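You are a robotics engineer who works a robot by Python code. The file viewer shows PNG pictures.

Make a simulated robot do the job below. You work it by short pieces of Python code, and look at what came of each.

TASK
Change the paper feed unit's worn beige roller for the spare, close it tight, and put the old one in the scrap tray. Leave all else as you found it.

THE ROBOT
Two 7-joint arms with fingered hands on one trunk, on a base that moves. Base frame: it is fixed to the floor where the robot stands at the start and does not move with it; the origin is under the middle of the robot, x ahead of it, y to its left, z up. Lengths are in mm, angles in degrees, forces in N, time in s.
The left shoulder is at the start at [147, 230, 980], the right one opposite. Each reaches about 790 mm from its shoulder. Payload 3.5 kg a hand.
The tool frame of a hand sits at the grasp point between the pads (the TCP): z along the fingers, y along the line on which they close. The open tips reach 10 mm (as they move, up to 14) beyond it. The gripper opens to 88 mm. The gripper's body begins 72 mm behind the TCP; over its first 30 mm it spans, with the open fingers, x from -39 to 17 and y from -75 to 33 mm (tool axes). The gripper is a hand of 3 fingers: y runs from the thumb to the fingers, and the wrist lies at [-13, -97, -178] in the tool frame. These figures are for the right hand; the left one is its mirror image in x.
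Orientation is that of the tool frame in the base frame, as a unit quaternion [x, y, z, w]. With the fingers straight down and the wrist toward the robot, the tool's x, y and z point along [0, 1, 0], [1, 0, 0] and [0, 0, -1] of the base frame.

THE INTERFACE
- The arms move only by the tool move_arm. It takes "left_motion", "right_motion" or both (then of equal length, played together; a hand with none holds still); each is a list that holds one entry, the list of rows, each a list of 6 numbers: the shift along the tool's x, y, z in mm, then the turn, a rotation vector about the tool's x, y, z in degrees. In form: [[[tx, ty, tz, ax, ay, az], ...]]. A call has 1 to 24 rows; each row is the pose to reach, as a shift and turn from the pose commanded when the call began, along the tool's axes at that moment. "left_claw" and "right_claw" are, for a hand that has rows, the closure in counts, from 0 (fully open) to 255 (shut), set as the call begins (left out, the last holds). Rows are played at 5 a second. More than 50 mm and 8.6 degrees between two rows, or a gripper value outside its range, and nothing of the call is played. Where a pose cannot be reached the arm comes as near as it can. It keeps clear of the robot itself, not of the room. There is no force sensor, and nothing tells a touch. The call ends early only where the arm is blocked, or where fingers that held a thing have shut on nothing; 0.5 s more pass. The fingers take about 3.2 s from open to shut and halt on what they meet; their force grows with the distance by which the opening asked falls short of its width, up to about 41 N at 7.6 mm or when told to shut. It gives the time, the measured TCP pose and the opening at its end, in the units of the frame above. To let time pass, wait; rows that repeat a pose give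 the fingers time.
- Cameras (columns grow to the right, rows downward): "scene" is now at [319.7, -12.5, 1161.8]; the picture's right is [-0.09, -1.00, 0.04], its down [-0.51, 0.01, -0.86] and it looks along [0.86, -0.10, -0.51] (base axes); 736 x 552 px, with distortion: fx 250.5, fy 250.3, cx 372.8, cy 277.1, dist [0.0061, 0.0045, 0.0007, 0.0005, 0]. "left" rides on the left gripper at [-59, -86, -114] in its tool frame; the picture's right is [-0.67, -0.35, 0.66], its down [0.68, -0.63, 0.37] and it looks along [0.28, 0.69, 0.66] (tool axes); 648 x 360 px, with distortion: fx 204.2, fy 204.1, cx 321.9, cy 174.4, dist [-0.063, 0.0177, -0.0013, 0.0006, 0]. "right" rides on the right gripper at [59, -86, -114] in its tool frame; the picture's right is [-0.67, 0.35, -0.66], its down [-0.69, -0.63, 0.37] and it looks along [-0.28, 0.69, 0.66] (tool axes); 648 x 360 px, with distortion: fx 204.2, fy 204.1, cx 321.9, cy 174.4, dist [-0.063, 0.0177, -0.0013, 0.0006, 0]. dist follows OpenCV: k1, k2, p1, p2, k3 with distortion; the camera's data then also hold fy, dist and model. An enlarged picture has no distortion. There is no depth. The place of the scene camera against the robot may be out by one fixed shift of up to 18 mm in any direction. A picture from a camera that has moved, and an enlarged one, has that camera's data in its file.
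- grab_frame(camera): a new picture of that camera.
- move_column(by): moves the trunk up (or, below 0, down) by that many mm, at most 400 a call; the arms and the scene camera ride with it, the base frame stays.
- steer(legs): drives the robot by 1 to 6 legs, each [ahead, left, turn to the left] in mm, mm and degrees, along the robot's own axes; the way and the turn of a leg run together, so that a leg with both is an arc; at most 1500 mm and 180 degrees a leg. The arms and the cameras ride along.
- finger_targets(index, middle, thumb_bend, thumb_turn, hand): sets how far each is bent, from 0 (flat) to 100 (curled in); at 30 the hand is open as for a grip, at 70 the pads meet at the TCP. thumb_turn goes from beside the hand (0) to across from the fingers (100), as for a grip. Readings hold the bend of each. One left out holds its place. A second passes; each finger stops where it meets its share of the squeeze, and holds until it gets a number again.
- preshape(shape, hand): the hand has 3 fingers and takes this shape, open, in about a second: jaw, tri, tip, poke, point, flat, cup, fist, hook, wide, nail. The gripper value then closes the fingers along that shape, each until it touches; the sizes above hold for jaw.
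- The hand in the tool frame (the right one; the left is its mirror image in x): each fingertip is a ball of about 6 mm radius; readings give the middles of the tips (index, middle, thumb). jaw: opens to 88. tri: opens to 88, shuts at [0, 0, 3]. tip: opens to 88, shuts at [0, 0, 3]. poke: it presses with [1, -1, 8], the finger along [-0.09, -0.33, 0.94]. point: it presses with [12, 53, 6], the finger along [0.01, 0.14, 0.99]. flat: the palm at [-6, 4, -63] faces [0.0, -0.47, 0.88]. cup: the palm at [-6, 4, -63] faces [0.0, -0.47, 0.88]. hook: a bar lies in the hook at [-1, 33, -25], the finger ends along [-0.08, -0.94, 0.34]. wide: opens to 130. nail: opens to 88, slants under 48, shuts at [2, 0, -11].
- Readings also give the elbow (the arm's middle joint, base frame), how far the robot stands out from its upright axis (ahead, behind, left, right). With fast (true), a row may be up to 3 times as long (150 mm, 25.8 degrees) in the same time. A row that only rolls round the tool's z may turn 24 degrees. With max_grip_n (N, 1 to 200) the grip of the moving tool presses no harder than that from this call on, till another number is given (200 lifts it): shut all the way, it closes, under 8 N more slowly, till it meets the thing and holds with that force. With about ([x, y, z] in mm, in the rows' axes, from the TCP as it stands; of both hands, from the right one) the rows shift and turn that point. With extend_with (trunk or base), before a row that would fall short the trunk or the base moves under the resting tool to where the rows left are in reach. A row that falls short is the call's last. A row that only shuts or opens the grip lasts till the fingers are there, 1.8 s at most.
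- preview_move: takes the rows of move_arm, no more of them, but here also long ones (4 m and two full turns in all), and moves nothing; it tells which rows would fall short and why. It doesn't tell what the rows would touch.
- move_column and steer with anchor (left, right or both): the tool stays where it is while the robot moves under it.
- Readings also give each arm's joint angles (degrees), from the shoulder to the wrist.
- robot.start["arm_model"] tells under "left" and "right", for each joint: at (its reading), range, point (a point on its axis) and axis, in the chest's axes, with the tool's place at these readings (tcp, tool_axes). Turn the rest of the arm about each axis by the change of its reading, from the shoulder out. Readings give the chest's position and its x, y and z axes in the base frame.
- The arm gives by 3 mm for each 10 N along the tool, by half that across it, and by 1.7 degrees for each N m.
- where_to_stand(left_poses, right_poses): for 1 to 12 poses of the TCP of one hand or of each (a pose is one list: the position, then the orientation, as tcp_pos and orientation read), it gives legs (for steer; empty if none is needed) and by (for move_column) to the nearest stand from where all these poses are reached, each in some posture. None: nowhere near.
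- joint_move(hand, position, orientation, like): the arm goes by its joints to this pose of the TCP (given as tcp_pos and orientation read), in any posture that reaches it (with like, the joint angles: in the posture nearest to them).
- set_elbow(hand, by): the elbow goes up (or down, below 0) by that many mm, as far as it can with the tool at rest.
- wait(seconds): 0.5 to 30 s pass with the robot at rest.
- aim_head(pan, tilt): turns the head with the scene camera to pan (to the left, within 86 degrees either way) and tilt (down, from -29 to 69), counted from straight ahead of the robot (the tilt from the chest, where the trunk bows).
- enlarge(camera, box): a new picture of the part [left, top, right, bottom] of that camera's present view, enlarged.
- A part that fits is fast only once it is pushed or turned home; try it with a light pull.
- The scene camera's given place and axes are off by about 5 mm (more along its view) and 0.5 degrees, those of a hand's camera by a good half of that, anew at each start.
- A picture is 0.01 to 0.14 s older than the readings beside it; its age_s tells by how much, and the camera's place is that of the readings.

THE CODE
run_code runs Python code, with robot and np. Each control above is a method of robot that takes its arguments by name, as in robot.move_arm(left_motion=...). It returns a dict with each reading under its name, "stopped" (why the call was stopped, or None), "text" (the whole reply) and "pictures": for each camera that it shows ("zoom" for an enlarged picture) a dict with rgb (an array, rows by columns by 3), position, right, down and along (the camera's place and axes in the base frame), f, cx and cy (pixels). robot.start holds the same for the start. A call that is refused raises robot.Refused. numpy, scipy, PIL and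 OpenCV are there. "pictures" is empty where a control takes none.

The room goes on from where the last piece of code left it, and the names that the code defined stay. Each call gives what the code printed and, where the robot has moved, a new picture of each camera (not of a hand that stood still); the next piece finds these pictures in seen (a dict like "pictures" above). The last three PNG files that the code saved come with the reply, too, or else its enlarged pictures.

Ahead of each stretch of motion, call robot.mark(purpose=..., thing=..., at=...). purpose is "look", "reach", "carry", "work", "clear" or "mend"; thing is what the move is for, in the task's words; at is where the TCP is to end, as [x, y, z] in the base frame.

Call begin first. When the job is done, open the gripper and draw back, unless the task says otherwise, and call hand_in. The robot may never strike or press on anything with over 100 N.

Request:
begin()

```text
The code runs in /workdir/runs/start0.
time_s: 0.0
left_tcp_pos: [529.5, -18.6, 1065.1]
left_orientation: [0.707, 0.707, 0.001, -0.001]
left_grip_width: 87.7
left_shape: jaw
left_bend: [30.0, 30.0, 30.0, 97.0]
left_fingertips: [[-5.1, 48.7, 2.3], [9.1, 50.5, 3.3], [0.0, -49.7, 1.0]]
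left_joint angles: [148.3, 45.2, -75.1, 91.6, 131.6, -118.3, 118.7]
left_elbow: [379.2, 268.8, 1170.1]
right_tcp_pos: [422.0, -371.2, 1163.1]
right_orientation: [0.707, 0.707, 0.001, -0.001]
right_grip_width: 87.6
right_shape: jaw
right_bend: [30.0, 30.0, 30.0, 97.0]
right_fingertips: [[5.2, 49.2, 1.7], [-9.6, 50.3, 2.4], [-0.4, -50.2, 1.0]]
right_joint angles: [57.4, 138.5, 4.3, 91.2, 164.2, -107.7, 52.5]
right_elbow: [103.2, -447.5, 1164.7]
trunk travel left (down, up): [-64.0, 390.0]
robot x, y, heading: [-3.8, -3.2, 0.3]
stands out: [593.0, 245.0, 326.0, 526.0]
chest position: [91.2, -0.9, 964.6]
chest axes: [[0.9201, 0.0005, -0.3916], [0.0, 1.0, 0.0012], [0.3916, -0.0011, 0.9201]]
head pan, tilt: [-5.6, 7.5]
at 0 s; pictures: scene, right, left
```

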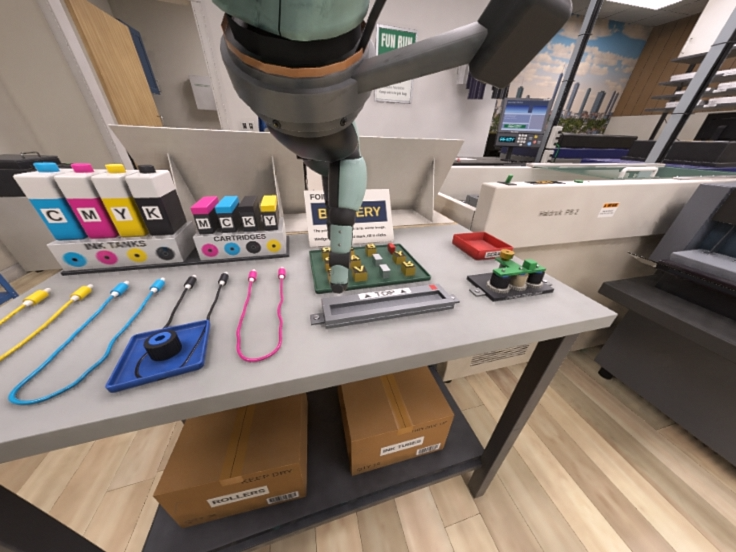

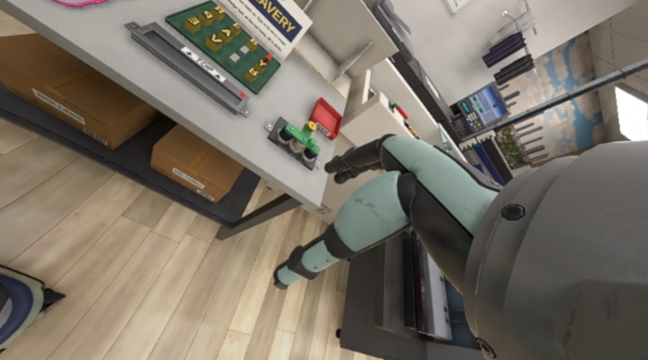

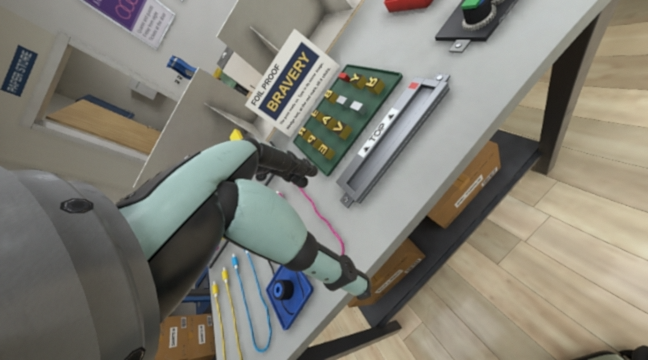

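```python
from PIL import Image
import json
def sv(p,name): Image.fromarray(p['rgb']).save(name)
z1=robot.enlarge(camera='scene',box=[440,215,580,320]); 
print(z1['text'])
z2=robot.enlarge(camera='scene',box=[90,300,230,405])
z3=robot.enlarge(camera='right',box=[240,90,370,180])
for i,z in enumerate([z1,z2,z3]):
    p=z['pictures']['zoom']; sv(p,f'z{i}.png'); print({k:v for k,v in p.items() if k!='rgb'},p['rgb'].shape)
print(robot.start.keys())
print(robot.start['arm_model'])
```

```text
5.24 times; it has an f, cx and cy of its own
{'position': array([ 319.7,  -12.5, 1161.8]), 'right': array([-0.0894, -0.9953,  0.0368]), 'down': array([-0.5083,  0.0138, -0.8611]), 'along': array([ 0.8565, -0.0957, -0.5071]), 'f': 1313.8, 'cx': -347.6, 'cy': 325.5, 'age_s': 0.048} (550, 736, 3)
{'position': array([ 319.7,  -12.5, 1161.8]), 'right': array([-0.0894, -0.9953,  0.0368]), 'down': array([-0.5083,  0.0138, -0.8611]), 'along': array([ 0.8565, -0.0957, -0.5071]), 'f': 1315.8, 'cx': 1474.4, 'cy': -117.9, 'age_s': 0.048} (550, 736, 3)
{'position': array([ 334.3, -312.6, 1277.1]), 'right': array([ 0.3485, -0.6711,  0.6544]), 'down': array([-0.6294, -0.6849, -0.3672]), 'along': array([ 0.6945, -0.2839, -0.6611]), 'f': 800.8, 'cx': 392.2, 'cy': 336.9, 'age_s': 0.049} (359, 648, 3)
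dict_keys(['stopped', 'text', 'time_s', 'left_tcp_pos', 'left_orientation', 'left_grip_width', 'left_shape', 'left_bend', 'left_fingertips', 'left_joint angles', 'left_elbow', 'right_tcp_pos', 'right_orientation', 'right_grip_width', 'right_shape', 'right_bend', 'right_fingertips', 'right_joint angles', 'right_elbow', 'trunk travel left (down, up)', 'robot x, y, heading', 'stands out', 'chest position', 'chest axes', 'head pan, tilt', 'pictures', 'arm_model'])
{'left': {'at': [148.32, 45.15, -75.12, 91.61, 131.63, -118.26, 118.68], 'range': [[-66.0, 170.0], [-23.0, 147.0], [-147.0, 147.0], [2.0, 144.0], [-164.0, 164.0], [-164.0, 164.0], [-172.0, 172.0]], 'point': [[35.7, 174.2, -0.2], [46.1, 230.7, 35.0], [87.7, 251.2, 112.5], [185.2, 271.0, 300.6], [199.0, 187.5, 345.9], [200.0, -2.0, 389.0], [247.7, -2.1, 361.7]], 'axis': [[0.0008, -0.9557, -0.2944], [-0.8532, -0.1542, 0.4983], [-0.4604, -0.2266, -0.8583], [0.8875, -0.0979, -0.4502], [-0.005, 0.9751, -0.2219], [-0.8112, 0.415, -0.4119], [-0.8681, 0.001, 0.4964]], 'slides': [False, False, False, False, False, False, False], 'tcp': [359.2, -14.9, 263.8], 'tool_axes': [[0.0001, 1.0, -0.0017], [0.9189, 0.0005, 0.3945], [0.3945, -0.0016, -0.9189]]}, 'right': {'at': [57.38, 138.54, 4.26, 91.23, 164.19, -107.75, 52.52], 'range': [[-66.0, 170.0], [-23.0, 147.0], [-147.0, 147.0], [2.0, 144.0], [-164.0, 164.0], [-164.0, 164.0], [-172.0, 172.0]], 'point': [[35.6, -171.8, 0.2], [52.3, -236.5, 9.1], [12.5, -302.6, 56.0], [-66.6, -448.4, 189.3], [-34.1, -440.9, 279.3], [61.1, -380.3, 437.6], [108.9, -380.4, 410.3]], 'axis': [[-0.0017, -0.955, 0.2966], [-0.5358, -0.2496, -0.8066], [-0.4407, -0.7322, 0.5193], [-0.758, 0.6134, 0.2216], [0.4901, 0.3115, 0.8141], [0.7752, -0.5264, 0.3492], [0.8683, -0.0005, -0.496]], 'slides': [False, False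, False, False, False, False, False], 'tcp': [220.4, -367.8, 312.4], 'tool_axes': [[-0.0001, 1.0, -0.0011], [0.9187, 0.0005, 0.395], [0.395, -0.001, -0.9187]]}}
at 0 s; pictures: z0.png, z1.png, z2.png
```

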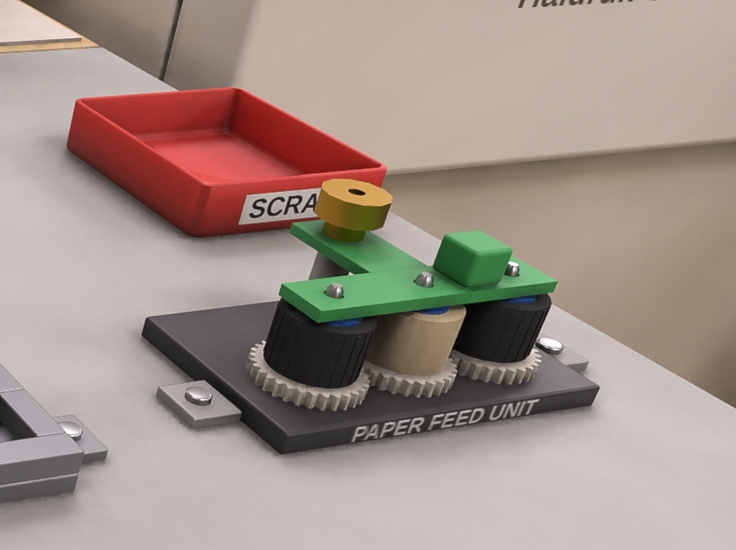

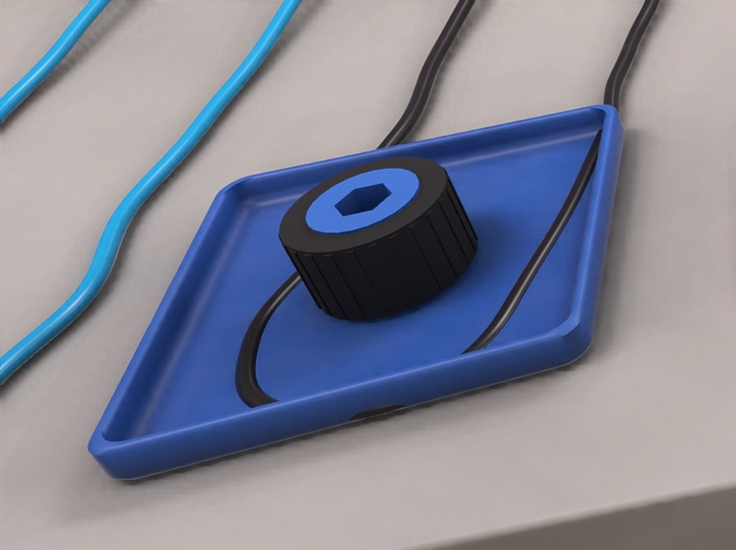

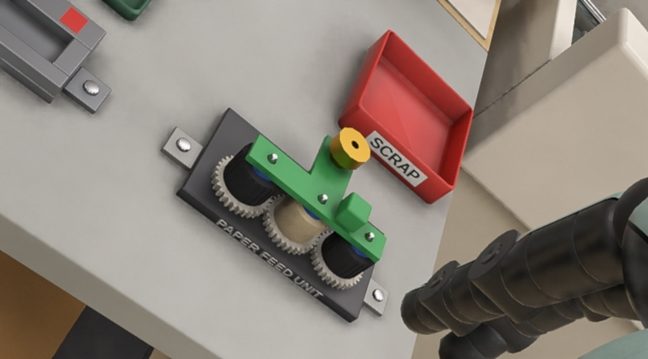

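```python
P={}
def zoom(cam,box,name):
    z=robot.enlarge(camera=cam,box=box); p=z['pictures']['zoom']; P[name]=p; sv(p,name+'.png'); print(name,z['text'],p['rgb'].shape); return p
P['s0']=z1['pictures']['zoom'];P['sp0']=z2['pictures']['zoom'];P['r0']=z3['pictures']['zoom']
def big(name,k=2,box=None,out=None):
    im=Image.fromarray(P[name]['rgb'])
    if box: im=im.crop(box)
    im=im.resize((int(im.width*k),int(im.height*k)),Image.BICUBIC); im.save((out or name)+'.png')
zoom('scene',[475,238,565,305],'s1')
zoom('right',[262,112,352,172],'r1')
zoom('left',[420,0,540,66],'l1')
big('s1',1.5);big('r1',2)
```

```text
s1 8.22 times; it has an f, cx and cy of its own (550, 736, 3)
r1 5.92 times; it has an f, cx and cy of its own (359, 648, 3)
l1 4.98 times; it has an f, cx and cy of its own (359, 648, 3)
at 0 s; pictures: l1.png, s1.png, r1.png
```

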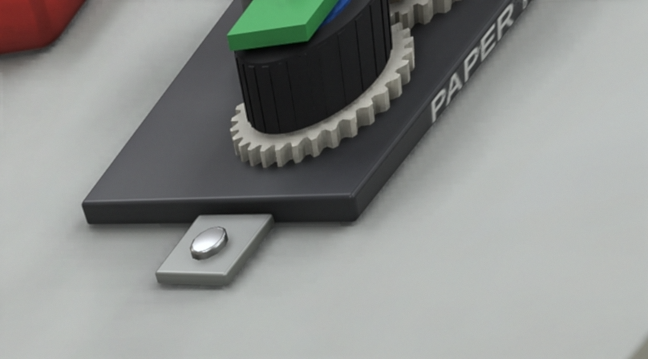

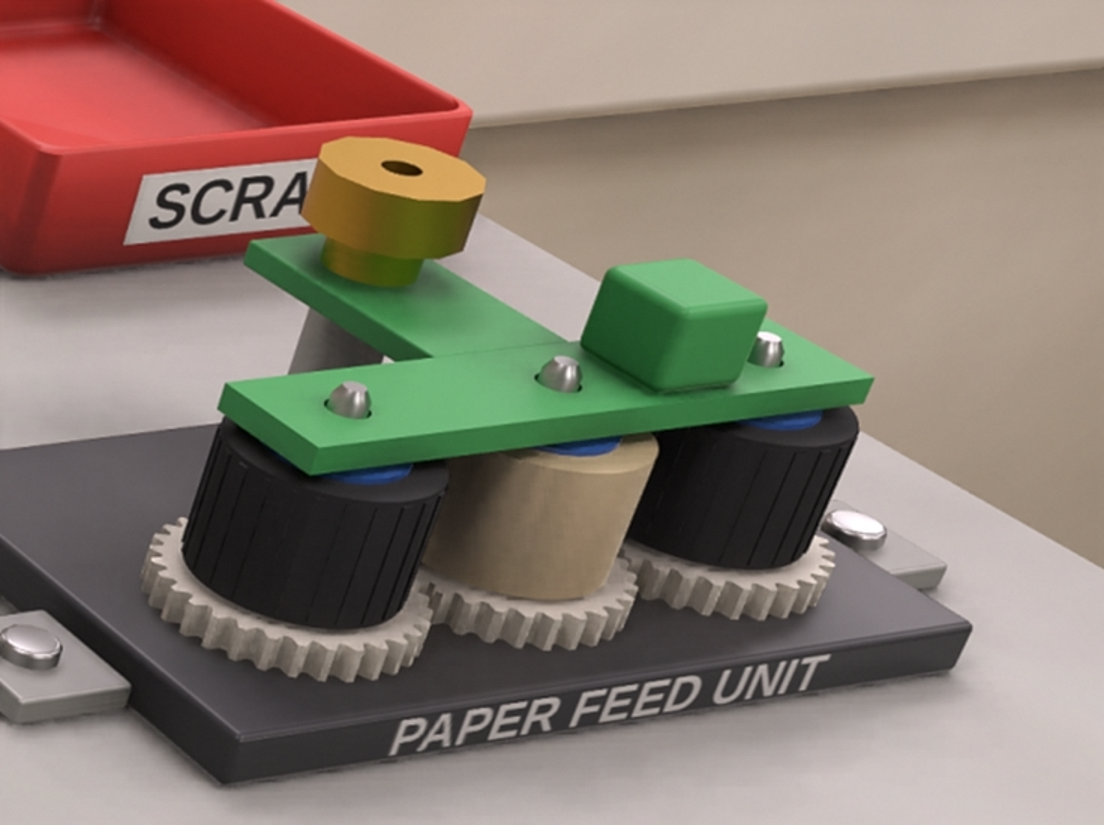

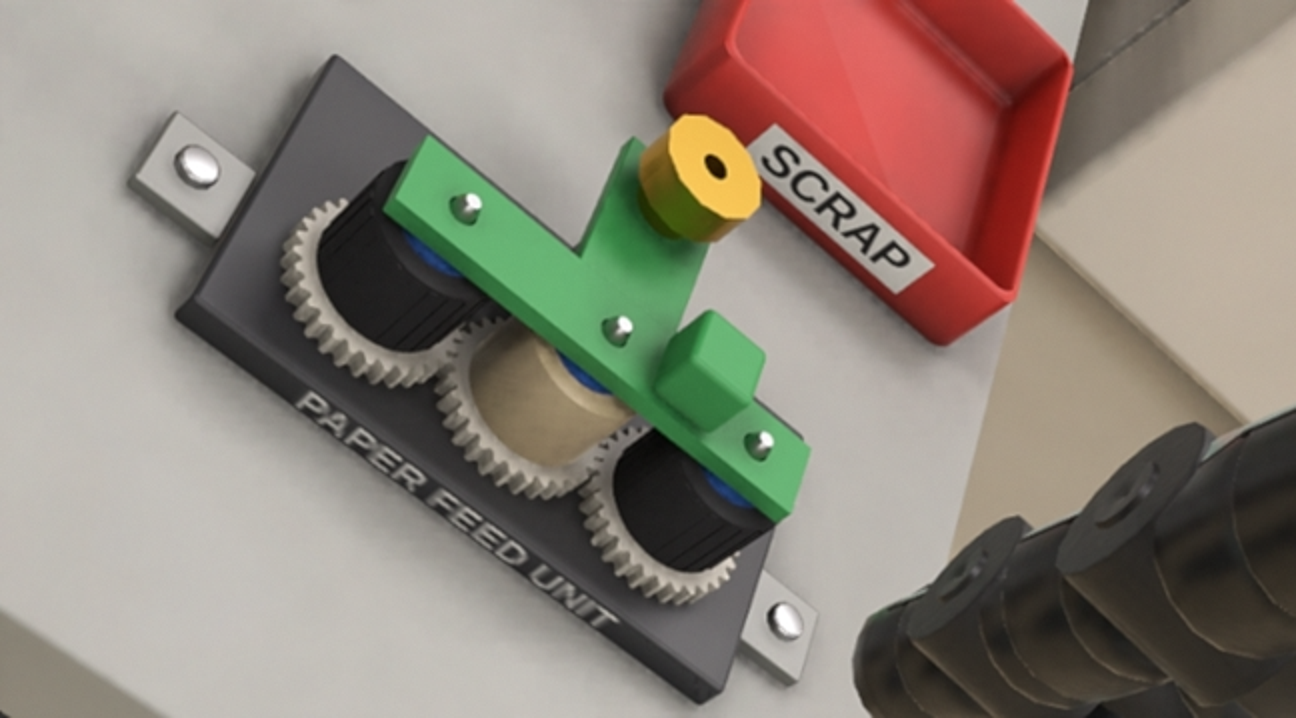

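```python
def ray(p,u,v,k=1):
    if isinstance(p,str): p=P[p]
    u=(u+0.5)/k-0.5; v=(v+0.5)/k-0.5
    d=np.array(p['along'])+np.array(p['right'])*(u-p['cx'])/p['f']+np.array(p['down'])*(v-p['cy'])/p['f']
    return np.array(p['position'],float),d/np.linalg.norm(d)
def tri(*rs):
    A=np.zeros((3,3));b=np.zeros(3)
    for o,d in rs:
        M=np.eye(3)-np.outer(d,d);A+=M;b+=M@o
    x=np.linalg.solve(A,b)
    return x.round(1),[round(float(np.linalg.norm(np.cross(x-o,d))),1) for o,d in rs]
def atz(r,z):
    o,d=r; return (o+d*(z-o[2])/d[2]).round(1)
def proj(p,X,k=1):
    if isinstance(p,str): p=P[p]
    d=np.array(X,float)-p['position']
    zz=d@p['along']
    return np.stack([(p['cx']+p['f']*(d@p['right'])/zz+0.5)*k-0.5,(p['cy']+p['f']*(d@p['down'])/zz+0.5)*k-0.5],-1)
pts={'nut':((401,168),(715,166)),'pinL':((351,386),(471,201)),'pinM':((563,359),(623,323)),'pinR':((770,335),(764,438)),
'plFL':((317,446),(384,208)),'plBL':((224,383),(428,136)),'plFR':((874,379),(791,511)),'plstemL':((248,240),(634,138)),
'baseFL':((241,739),(194,299)),'baseFR':((972,625),(722,689)),'baseFLb':((224,783),(177,316)),'screwR':((857,524),(786,620)),'screwL':((30,642),(198,165)),'inner':((433,357),(582,253))}
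for k,(a,b) in pts.items(): print(k,tri(ray('s1',*a,1.5),ray('r1',*b,2)))
print('l/r screwL',tri(ray('l1',209,240),ray('r1',198,165,2)))
print('l/r baseFL',tri(ray('l1',354,197),ray('r1',194,299,2)))
print('l/r baseFLb',tri(ray('l1',356,221),ray('r1',177,316,2)))
print('l/r baseBL',tri(ray('l1',83,203),ray('r1',335,56,2)))
print('l/r plBL',tri(ray('l1',228,35),ray('r1',428,136,2)))
print('l/r plFL',tri(ray('l1',306,24),ray('r1',384,208,2)))
for a,b in [((205,185),(381,57)),((386,168),(453,188)),((77,99),(390,31)),((237,88),(473,112))]:
    print('tray',tri(ray('s0',*a),ray('r0',*b)))
zoom('left',[250,255,330,335],'l2')
zoom('scene',[125,315,205,375],'sp1')
```

```text
nut (array([ 796.6, -361.7,  940.5]), [0.3, 0.3])
pinL (array([ 745. , -328.4,  924.3]), [0.0, 0.0])
pinM (array([ 752.5, -370.3,  925.1]), [0.2, 0.2])
pinR (array([ 758.8, -411.9,  926.3]), [0.6, 0.6])
plFL (array([ 730.3, -316.3,  919.8]), [1.5, 1.5])
plBL (array([ 754.8, -312.5,  919.7]), [0.0, 0.0])
plFR (array([ 752.7, -428.4,  921.5]), [1.2, 1.2])
plstemL (array([ 809. , -345.7,  919.8]), [0.0, 0.0])
baseFL (array([ 708.4, -302.8,  879.3]), [0.3, 0.3])
baseFR (array([ 735.8, -450.9,  881.6]), [1.4, 1.4])
baseFLb (array([ 709.3, -302.9,  870.2]), [0.7, 0.7])
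screwR (array([ 771.7, -456.3,  879.9]), [1.0, 1.0])
screwL (array([ 740.8, -282.6,  877. ]), [0.1, 0.1])
inner (array([ 762.9, -354.1,  920.9]), [0.9, 0.9])
l/r screwL (array([ 725.7, -283.8,  893.7]), [1.2, 1.2])
l/r baseFL (array([ 695.1, -303.2,  895.1]), [0.8, 0.8])
l/r baseFLb (array([ 695.5, -303.1,  886.8]), [0.5, 0.5])
l/r baseBL (array([ 780.4, -285.6,  896.1]), [1.4, 1.4])
l/r plBL (array([ 739.4, -312.5,  934.4]), [1.2, 1.2])
l/r plFL (array([ 717. , -316.5,  933.4]), [2.6, 2.6])
tray (array([ 889.7, -338.7,  922.9]), [20.5, 20.5])
tray (array([ 909.9, -455.8,  902.5]), [1.4, 1.4])
tray (array([1005.6, -327.2,  901.7]), [0.2, 0.2])
tray (array([1028.4, -434.5,  900.4]), [0.0, 0.0])
l2 4.16 times; it has an f, cx and cy of its own (359, 648, 3)
sp1 9.17 times; it has an f, cx and cy of its own (550, 736, 3)
at 0 s; pictures: l2.png, sp1.png
```

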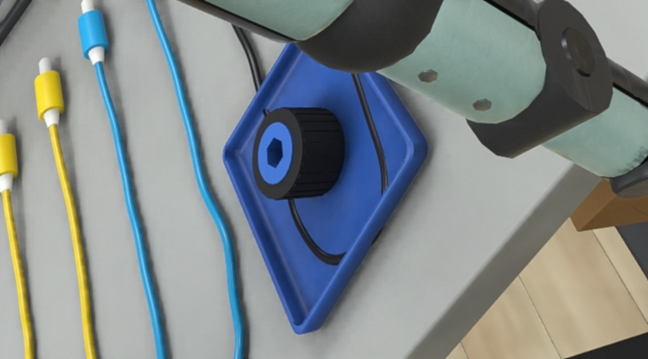

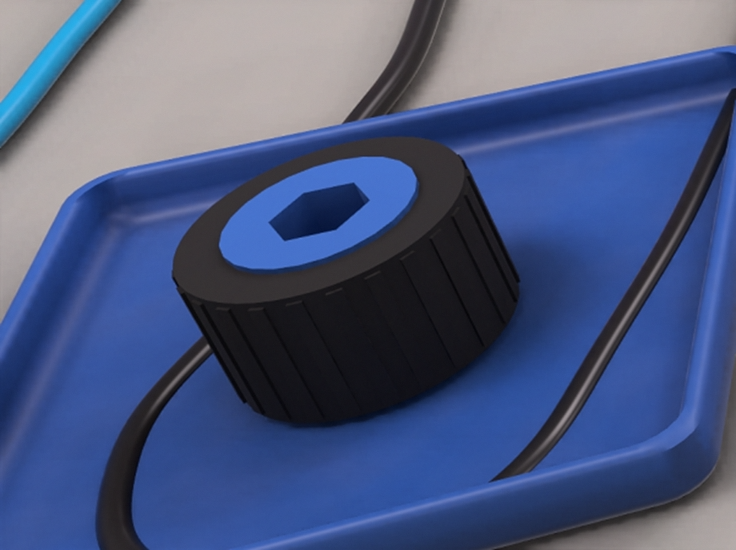

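```python
from scipy.optimize import least_squares
from scipy.spatial.transform import Rotation as Rot
obs={k:[('s1',a,1.5),('r1',b,2)] for k,(a,b) in pts.items()}
obs['screwL'].append(('l1',(209,240),1));obs['baseFL'].append(('l1',(354,197),1));obs['baseFLb'].append(('l1',(356,221),1));obs['plBL'].append(('l1',(228,35),1));obs['plFL'].append(('l1',(306,24),1))
obs['baseBL']=[('l1',(83,203),1),('r1',(335,56),2),('s0',(146,318),1)]
obs['spare']=[('l2',(275,152),1),('sp1',(319,211),1)]
obs['btFL']=[('l2',(298,330),1),('sp0',(92,450),1)]
obs['btFR']=[('l2',(417,146),1),('sp0',(577,332),1)]
obs['btBL']=[('l2',(225,152),1),('sp0',(226,185),1)]
obs['trFR']=[('s0',(386,168),1),('r0',(453,188),1)]
obs['trBL']=[('s0',(77,99),1),('r0',(390,31),1)]
obs['trBR']=[('s0',(237,88),1),('r0',(473,112),1)]
def solve(sh):
    out={};res=[]
    for k,ob in obs.items():
        rs=[]
        for n,uv,kk in ob:
            o,d=ray(n,*uv,kk)
            i={'s':0,'r':1,'l':2}[n[0]]
            o=o+sh[6*i:6*i+3]; d=Rot.from_rotvec(sh[6*i+3:6*i+6],degrees=True).apply(d)
            rs.append((o,d))
        A=np.zeros((3,3));b=np.zeros(3)
        for o,d in rs:
            M=np.eye(3)-np.outer(d,d);A+=M;b+=M@o
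        x=np.linalg.solve(A,b);out[k]=x
        for o,d in rs: res+=list(np.cross(x-o,d)/0.6)
    return out,np.r_[res,sh/np.array([10,10,10,.35,.35,.35]+[2,2,2,.2,.2,.2]*2)]
r=least_squares(lambda s:solve(s)[1],np.zeros(18));print(r.x.round(2).reshape(3,6),r.cost)
X0=solve(r.x)[0]
for k,v in X0.items():print(k,v.round(1))
sc=robot.start['pictures']['scene'];P['S']=sc
for uv in [(0,443),(300,372),(617,315),(470,232)]:
    o,d=ray('S',*uv);print('edge',atz((o+r.x[:3],d),X0['baseFLb'][2]))
AM=robot.start['arm_model']
def fk(hand,q):
    m=AM[hand];R=np.eye(3);t=np.zeros(3);pts_=[];ax=[]
    for i in range(7):
        a=np.array(m['axis'][i]);a/=np.linalg.norm(a);p=np.array(m['point'][i])
        pts_.append(R@p+t);ax.append(R@a)
        Ri=Rot.from_rotvec(a*np.radians(q[i]-m['at'][i])).as_matrix()
        t=R@(p-Ri@p)+t;R=R@Ri
    return R@np.array(m['tcp'])+t,R@np.array(m['tool_axes']).T,np.array(pts_),np.array(ax)
def Rdown(yaw):
    return Rot.from_euler('z',yaw,degrees=True).as_matrix()@np.array([[0,1,0],[1,0,0],[0,0,-1.]])
def quat(R): return Rot.from_matrix(R).as_quat().round(5).tolist()
n=X0['nut']
for ys in [(-60,0,60,120),(-30,30,90,150),(0,60,120,180),(-90,-30,30,90,150)]:
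    print(ys,robot.where_to_stand(right_poses=[[*map(float,n)]+quat(Rdown(y)) for y in ys])['text'])
```

```text
[[  4.81 -12.65  -0.07  -0.44  -0.13   0.12]
 [ -0.35   1.06   1.44   0.18  -0.03  -0.06]
 [  0.15  -0.55  -1.44   0.04   0.05   0.05]] 17.217401307777994
nut [ 779.5 -358.3  954.5]
pinL [ 729.4 -326.   939.3]
pinM [ 737.  -366.4  940. ]
pinR [ 743.5 -406.4  941. ]
plFL [ 715.7 -314.4  935.2]
plBL [ 738.3 -310.8  935.2]
plFR [ 737.6 -422.3  936.4]
plstemL [ 790.8 -342.8  935.1]
baseFL [ 693.4 -301.2  897. ]
baseFR [ 720.8 -443.5  898.8]
baseFLb [ 693.8 -301.2  888.5]
screwR [ 755.2 -448.7  897.2]
screwL [ 724.  -282.   895.2]
inner [ 746.7 -350.8  936. ]
baseBL [ 778.9 -284.   897.1]
spare [590.  219.1 916.1]
btFL [534.9 248.3 896.1]
btFR [563.1 161.8 895.9]
btBL [619.  277.6 895.4]
trFR [ 888.  -448.5  918.6]
trBL [ 978.8 -325.2  918.1]
trBR [1001.4 -428.2  916.8]
edge [482.1 311.4 888.5]
edge [547.8  39.2 888.5]
edge [ 639.  -508.3  888.5]
edge [1063.2 -416.9  888.5]
(-60, 0, 60, 120) legs: [[300.0, -75.0, 0.0]]
by: 0.0
(-30, 30, 90, 150) legs: [[300.0, -75.0, 0.0]]
by: 0.0
(0, 60, 120, 180) legs: [[300.0, -75.0, 0.0]]
by: 0.0
(-90, -30, 30, 90, 150) legs: [[300.0, -75.0, 0.0]]
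by: 0.0
at 0 s; pictures: scene
```

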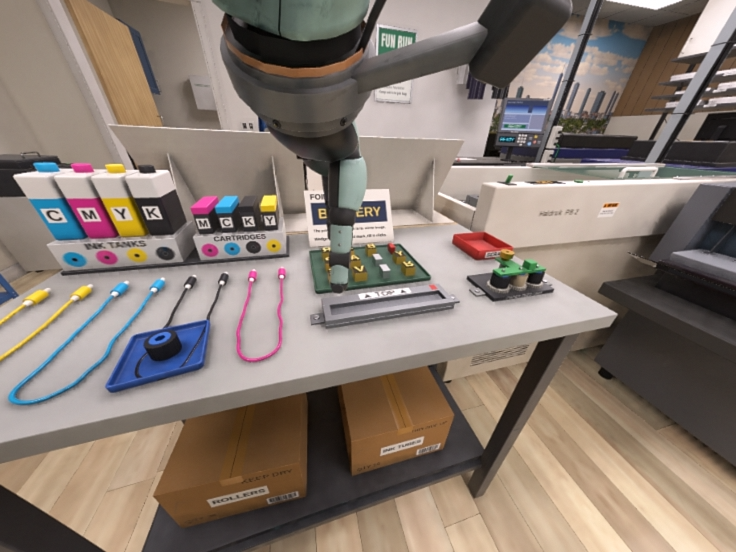

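```python
def ik(hand,p,R,q0,it=60,cen=0.03):
    rg=np.array(AM[hand]['range']);lo=rg[:,0]+3;hi=rg[:,1]-3
    q=np.clip(np.array(q0,float),lo,hi)
    for i in range(it):
        t,Rc,pp,ax=fk(hand,q)
        e=np.r_[(p-t)/300,Rot.from_matrix(R@Rc.T).as_rotvec()]
        if np.linalg.norm(e)<2e-3 and i>3: return q,True
        J=np.vstack([np.cross(ax,t-pp).T/300,ax.T])
        Ji=J.T@np.linalg.inv(J@J.T+1e-3*np.eye(6))
        x=(q-(lo+hi)/2)/((hi-lo)/2)
        dq=Ji@e+((np.eye(7)-np.linalg.pinv(J)@J)@(-x**5*cen*3) if i<12 else 0)
        dq*=min(1,0.3/np.abs(dq).max())
        q=np.clip(q+np.degrees(dq),lo,hi)
    return q,False
def yawrange(hand,pc,Rc=np.eye(3),y0=30,seed=None):
    seed=seed if seed is not None else ([30,30,0,90,0,0,0])
    q,ok=ik(hand,pc,Rc.T@Rdown(y0),seed,150)
    if not ok: return None
    out=[]
    for s in(-1,1):
        qq=q;y=y0
        while abs(y-y0)<250:
            q2,ok=ik(hand,pc,Rc.T@Rdown(y+s*10),qq,30)
            if not ok or np.abs(q2-qq).max()>50: break
            qq=q2;y+=s*10
        out.append(y)
    return out,q.round(0)
import time;t0=time.time()
for dz in(-50,-200,-350):
  for x in(450,550):
    for y in(-100,-300):
        print(dz,x,y,yawrange('right',np.array([x,y,dz])))
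print(time.time()-t0)
```

```text
-50 450 -100 ([-80, 120], array([  63.,   42.,  -26.,  119.,  110., -128.,   85.]))
-50 450 -300 ([-90, 90], array([ 45.,  84., -19., 115., 119., -89.,  39.]))
-50 550 -100 ([-80, 120], array([  67.,   34.,  -25.,   95.,   97., -120.,   62.]))
-50 550 -300 ([-100, 90], array([ 61.,  69., -32.,  91., 114., -93.,  30.]))
-200 450 -100 ([-30, 150], array([  35.,   26.,  -23.,  122.,   79., -123.,   65.]))
-200 450 -300 ([-50, 120], array([ 24.,  75., -20., 118.,  94., -73.,  32.]))
-200 550 -100 ([-70, 140], array([  46.,   25.,  -23.,   98.,   73., -106.,   47.]))
-200 550 -300 ([-70, 130], array([ 43.,  64., -33.,  94.,  96., -75.,  22.]))
-350 450 -100 ([-60, 280], array([ 17.,  19., -26., 111.,  50., -93.,  36.]))
-350 450 -300 ([-120, 270], array([ 15.,  63., -30., 108.,  73., -57.,  20.]))
-350 550 -100 ([-100, 120], array([ 33.,  19., -27.,  86.,  53., -81.,  28.]))
-350 550 -300 ([-130, 100], array([ 34.,  55., -41.,  84.,  83., -55.,   9.]))
0.5729470252990723
at 0 s; pictures: none, as the robot has not moved
```

```python
for dz in(-280,-320,-360,-400):
  for x in(420,450,480,510):
    print(dz,x,[ (yawrange('right',np.array([x,y,dz])) or [None])[0] for y in(-120,-180,-240,-300)])
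for dz in(-350,-390,-430):
  for x in(380,410,440):
    print('L',dz,x,[ (yawrange('left',np.array([x,y,dz]),y0=-50) or [None])[0] for y in(-120,-180,-240,-300)])
zoom('right',[0,230,180,360],'base')
```

```text
-280 420 [[-50, 280], [-70, 280], [-40, 280], [-50, 280]]
-280 450 [[-60, 280], [-70, 280], [-50, 280], [-60, 280]]
-280 480 [[-60, 280], [-80, 280], [-100, 280], [-60, 270]]
-280 510 [[-70, 280], [-90, 280], [-110, 170], [-60, 160]]
-320 420 [[-60, 280], [-70, 280], [-90, 280], [-110, 280]]
-320 450 [[-60, 280], [-80, 280], [-90, 280], [-120, 270]]
-320 480 [[-60, 280], [-80, 280], [-100, 280], [-150, 270]]
-320 510 [[-70, 280], [-90, 280], [-120, 270], [-140, 260]]
-360 420 [[-60, 280], [-80, 280], [-90, 280], [-110, 280]]
-360 450 [[-70, 280], [-80, 280], [-100, 280], [-120, 270]]
-360 480 [[-70, 280], [-80, 280], [-110, 270], [-150, 270]]
-360 510 [[-70, 150], [-100, 270], [-130, 270], [-140, 150]]
-400 420 [[-70, 280], [-80, 280], [-90, 280], [-120, 270]]
-400 450 [[-70, 280], [-80, 280], [-100, 280], [-150, 270]]
-400 480 [[-70, 280], [-90, 280], [-120, 270], [-140, 260]]
-400 510 [[-80, 140], [-120, 140], [-130, 140], [-130, 120]]
L -350 380 [[-170, 10], [-140, -10], [-110, -20], None]
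L -350 410 [[-150, 10], [-130, 0], [-100, -20], None]
L -350 440 [[-140, 20], [-120, 0], [-90, -30], None]
L -390 380 [[-160, 10], [-130, -10], [-100, -30], None]
L -390 410 [[-140, 10], [-120, -10], [-90, -30], None]
L -390 440 [[-130, 20], [-110, 0], [-80, -40], None]
L -430 380 [[-150, 10], [-120, -10], [-90, -40], None]
L -430 410 [[-130, 10], [-110, -10], [-80, -40], None]
L -430 440 [[-120, 10], [-100, -10], None, None]
base 2.57 times; it has an f, cx and cy of its own (359, 648, 3)
at 0 s; pictures: base.png
```

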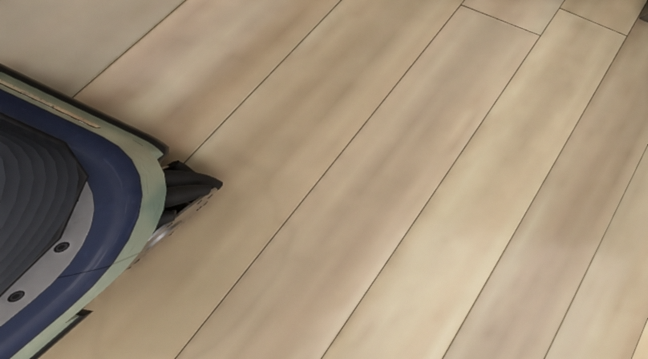

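```python
SH=r.x[:3].copy()
nv=np.array([np.cos(np.radians(10.8)),np.sin(np.radians(10.8)),0]);uv_=np.array([-nv[1],nv[0],0])
for z in(40,80,150,250,300): print(z,atz(ray('base',221,184),z),atz(ray('base',166,150),z),atz(ray('base',0,66),z))
for z in(100,150,200,250,300):
    o,d=ray('S',481,456);a=atz((o+SH,d),z);o,d=ray('S',200,548);b=atz((o+SH,d),z);print('shelf',a,a@nv,a@uv_,b@nv)
o,d=ray('S',475,499);a=atz((o+SH,d),0);print('leg',a,a@nv,a@uv_)
```

```text
40 [ 216.2 -188.6   40. ] [ 222.  -113.3   40. ] [224.5  75.   40. ]
80 [ 220.  -192.6   80. ] [ 225.6 -119.7   80. ] [228.1  62.4  80. ]
150 [ 226.7 -199.6  150. ] [ 232. -131.  150.] [234.3  40.5 150. ]
250 [ 236.2 -209.7  250. ] [ 241.1 -147.1  250. ] [243.1   9.2 250. ]
300 [ 241.  -214.7  300. ] [ 245.6 -155.2  300. ] [247.6  -6.5 300. ]
shelf [ 761.1 -520.2  100. ] 650.1430666821111 -653.601746360259 658.9496736141036
shelf [ 740.5 -496.9  150. ] 634.2739339469475 -626.8543983378145 642.6940610429978
shelf [ 720.  -473.6  200. ] 618.5030299368567 -600.1257884468288 626.4384484718918
shelf [ 699.4 -450.2  250. ] 602.6526353331517 -573.2802116993114 610.1828359007857
shelf [ 678.9 -426.9  300. ] 586.881731323061 -546.5516018083256 593.9272233296797
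leg [ 666.8 -478.4    0. ] 565.3459178880789 -594.8720813143658
at 0 s; pictures: none, as the robot has not moved
```

```python
robot.mark(purpose='reach',thing='thumb nut of the paper feed unit',at=[779,-358,950])
S=robot.move_column(by=310,anchor='both');print(S['text'])
```

```text
time_s: 5.2
left_tcp_pos: [529.3, -16.5, 1063.5]
left_orientation: [0.707, 0.707, 0.001, -0.001]
left_grip_width: 87.7
left_shape: jaw
left_bend: [30.0, 30.0, 30.0, 97.0]
left_fingertips: [[-5.1, 48.7, 2.3], [9.1, 50.5, 3.3], [0.0, -49.7, 1.0]]
left_joint angles: [90.2, 27.2, -89.3, 86.7, 77.7, -81.7, 112.6]
left_elbow: [335.4, 258.5, 1322.9]
right_tcp_pos: [422.2, -371.6, 1161.3]
right_orientation: [0.707, 0.707, 0.001, -0.002]
right_grip_width: 87.6
right_shape: jaw
right_bend: [30.0, 30.0, 30.0, 97.0]
right_fingertips: [[5.2, 49.2, 1.7], [-9.6, 50.3, 2.4], [-0.4, -50.2, 1.0]]
right_joint angles: [38.4, 101.3, -36.0, 123.6, 92.2, -64.7, 64.1]
right_elbow: [76.7, -529.2, 1369.7]
trunk travel left (down, up): [-374.0, 80.0]
robot x, y, heading: [-3.8, -3.2, 0.3]
stands out: [593.0, 230.0, 321.0, 605.0]
chest position: [-22.0, -0.8, 1299.3]
chest axes: [[0.9998, 0.0, -0.0207], [0.0, 1.0, 0.0015], [0.0207, -0.0015, 0.9998]]
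head pan, tilt: [-5.6, 7.5]
at 5 s; pictures: scene
```

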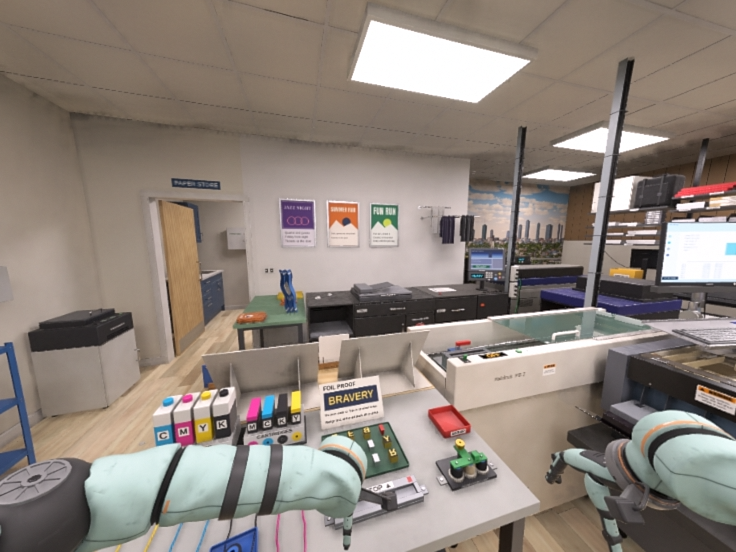

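```python
P['S2']=seen['scene']
for k,a,b in [('mach',(599,290),(568,433)),('mach2',(700,186),(609,349)),('signTR',(389,189),(379,376)),('signTL',(304,191),(319,384)),('tankK',(146,166),(223,391)),('cartY',(269,197),(296,394)),('board',(465,140),(427,331)),('white',(484,183),(450,365))]:
    print(k,tri(ray('S',*a),ray('S2',*b)))
def cur(hand):
    return np.array(S[hand+'_tcp_pos'],float),Rot.from_quat(S[hand+'_orientation']).as_matrix()
def yawof(R): return np.degrees(np.arctan2(R[1,1],R[0,1]))
for h,pc,y0 in[('left',(390,415,-390),0),('left',(425,-187,-370),-60),('right',(468,-187,-350),0),('right',(616,-245,-380),0)]:
    print(h,pc,yawrange(h,np.array(pc),y0=y0,seed=S[h+'_joint angles']))
print(S['left_orientation'],S['left_tcp_pos'])
```

```text
mach (array([ 1155.9, -1117.5,   586.1]), [2.4, 2.4])
mach2 (array([ 1161.7, -1284.6,  1030.1]), [2.1, 2.1])
signTR (array([1050. , -129.7, 1018.6]), [0.2, 0.2])
signTL (array([1024. ,  104.4, 1014. ]), [1.5, 1.5])
tankK (array([ 906.3,  393.8, 1080.9]), [2.6, 2.6])
cartY (array([ 977.7,  182.8, 1007.7]), [0.6, 0.6])
board (array([1186.1, -374.6, 1145.9]), [6.7, 6.7])
white (array([1091.1, -435.9, 1031.6]), [7.2, 7.2])
left (390, 415, -390) ([-250, 70], array([  50.,   89., -100.,  112.,   13.,  -31.,  107.]))
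left (425, -187, -370) ([-120, 10], array([ 79.,   3., -98.,  70.,  67., -39.,  53.]))
right (468, -187, -350) ([-100, 250], array([ 37.,  52., -57., 113.,  49., -85.,  94.]))
right (616, -245, -380) ([-80, 60], array([ 46.,  41., -53.,  70.,  54., -59.,  59.]))
[0.707, 0.707, 0.001, -0.001] [529.3, -16.5, 1063.5]
at 5 s; pictures: none, as the robot has not moved
```

```python
robot.mark(purpose='reach',thing='thumb nut of the paper feed unit',at=[779,-358,950])
S=robot.steer(legs=[[281,-283,10.5]]);print(S['text'])
robot.mark(purpose='look',thing='paper feed unit',at=[float(v) for v in S['right_tcp_pos']])
S=robot.aim_head(pan=-12,tilt=55);print(S['text'])
```

```text
time_s: 8.3
left_tcp_pos: [829.5, -182.5, 1062.9]
left_orientation: [0.642, 0.767, -0.001, -0.001]
left_grip_width: 87.7
left_shape: jaw
left_bend: [30.0, 30.0, 30.0, 97.0]
left_fingertips: [[-5.1, 48.7, 2.3], [9.1, 50.5, 3.3], [0.0, -49.7, 1.0]]
left_joint angles: [90.3, 27.4, -89.3, 86.8, 77.8, -81.8, 112.7]
left_elbow: [591.8, 54.7, 1322.0]
right_tcp_pos: [786.7, -548.6, 1161.0]
right_orientation: [0.641, 0.768, -0.001, -0.002]
right_grip_width: 87.6
right_shape: jaw
right_bend: [30.0, 30.0, 30.0, 97.0]
right_fingertips: [[5.2, 49.2, 1.7], [-9.6, 50.3, 2.4], [-0.4, -50.2, 1.0]]
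right_joint angles: [38.5, 101.5, -35.9, 123.7, 92.4, -64.8, 64.2]
right_elbow: [472.1, -763.9, 1371.9]
trunk travel left (down, up): [-374.0, 81.0]
robot x, y, heading: [301.9, -259.2, 10.2]
stands out: [594.0, 254.0, 320.0, 606.0]
chest position: [285.3, -265.7, 1299.3]
chest axes: [[0.9838, 0.1778, -0.0221], [-0.1778, 0.9841, 0.0025], [0.0222, 0.0014, 0.9998]]
head pan, tilt: [-5.6, 7.5]
time_s: 9.8
left_tcp_pos: [828.8, -183.7, 1064.4]
left_orientation: [0.642, 0.767, 0.0, -0.001]
left_grip_width: 87.7
left_shape: jaw
left_bend: [30.0, 30.0, 30.0, 97.0]
left_fingertips: [[-5.1, 48.7, 2.3], [9.1, 50.5, 3.3], [0.0, -49.7, 1.0]]
left_joint angles: [90.3, 27.3, -89.3, 86.8, 77.9, -81.7, 112.7]
left_elbow: [591.8, 54.7, 1322.0]
right_tcp_pos: [785.1, -548.7, 1161.9]
right_orientation: [0.641, 0.768, 0.0, -0.002]
right_grip_width: 87.6
right_shape: jaw
right_bend: [30.0, 30.0, 30.0, 97.0]
right_fingertips: [[5.2, 49.2, 1.7], [-9.6, 50.3, 2.4], [-0.4, -50.2, 1.0]]
right_joint angles: [38.5, 101.4, -35.9, 123.6, 92.4, -64.8, 64.1]
right_elbow: [472.1, -763.9, 1371.9]
trunk travel left (down, up): [-374.0, 81.0]
robot x, y, heading: [301.8, -259.2, 10.2]
stands out: [593.0, 254.0, 321.0, 605.0]
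chest position: [283.9, -264.9, 1298.5]
chest axes: [[0.9838, 0.1778, -0.0209], [-0.1778, 0.9841, 0.0015], [0.0208, 0.0023, 0.9998]]
head pan, tilt: [-12.0, 55.0]
at 10 s; pictures: scene, right, left
```

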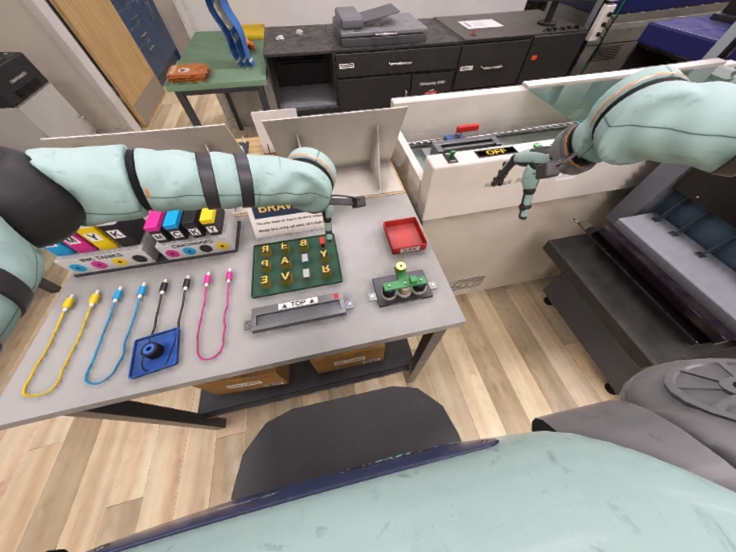

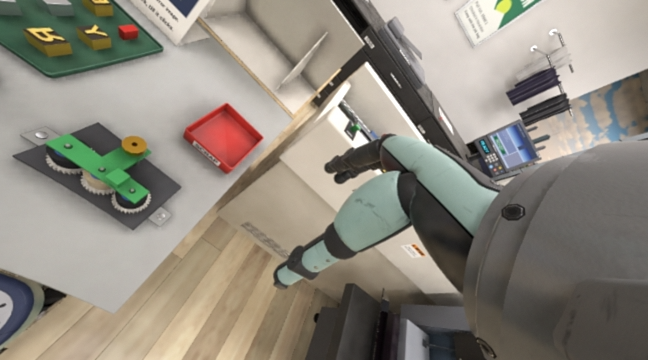

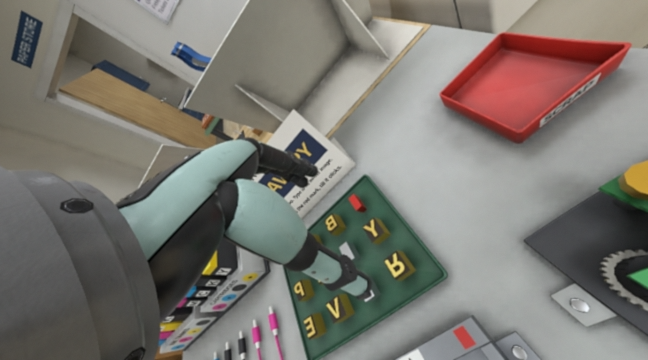

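```python
POSE={}
_zoom=zoom
def zoom(cam,box,name):
    z=robot.enlarge(camera=cam,box=[int(round(b)) for b in box]); p=z['pictures']['zoom']; P[name]=p; sv(p,name+'.png')
    p['cam']=cam
    if cam!='scene': POSE[name]=cur(cam)
    return p
zoom('right',[10,105,190,225],'r2');big('r2',2)
zoom('scene',[355,245,450,316],'s2');big('s2',1.5)
zoom('left',[430,150,648,340],'l3');big('l3',2)
```

```text
at 10 s; pictures: r2.png, s2.png, l3.png
```

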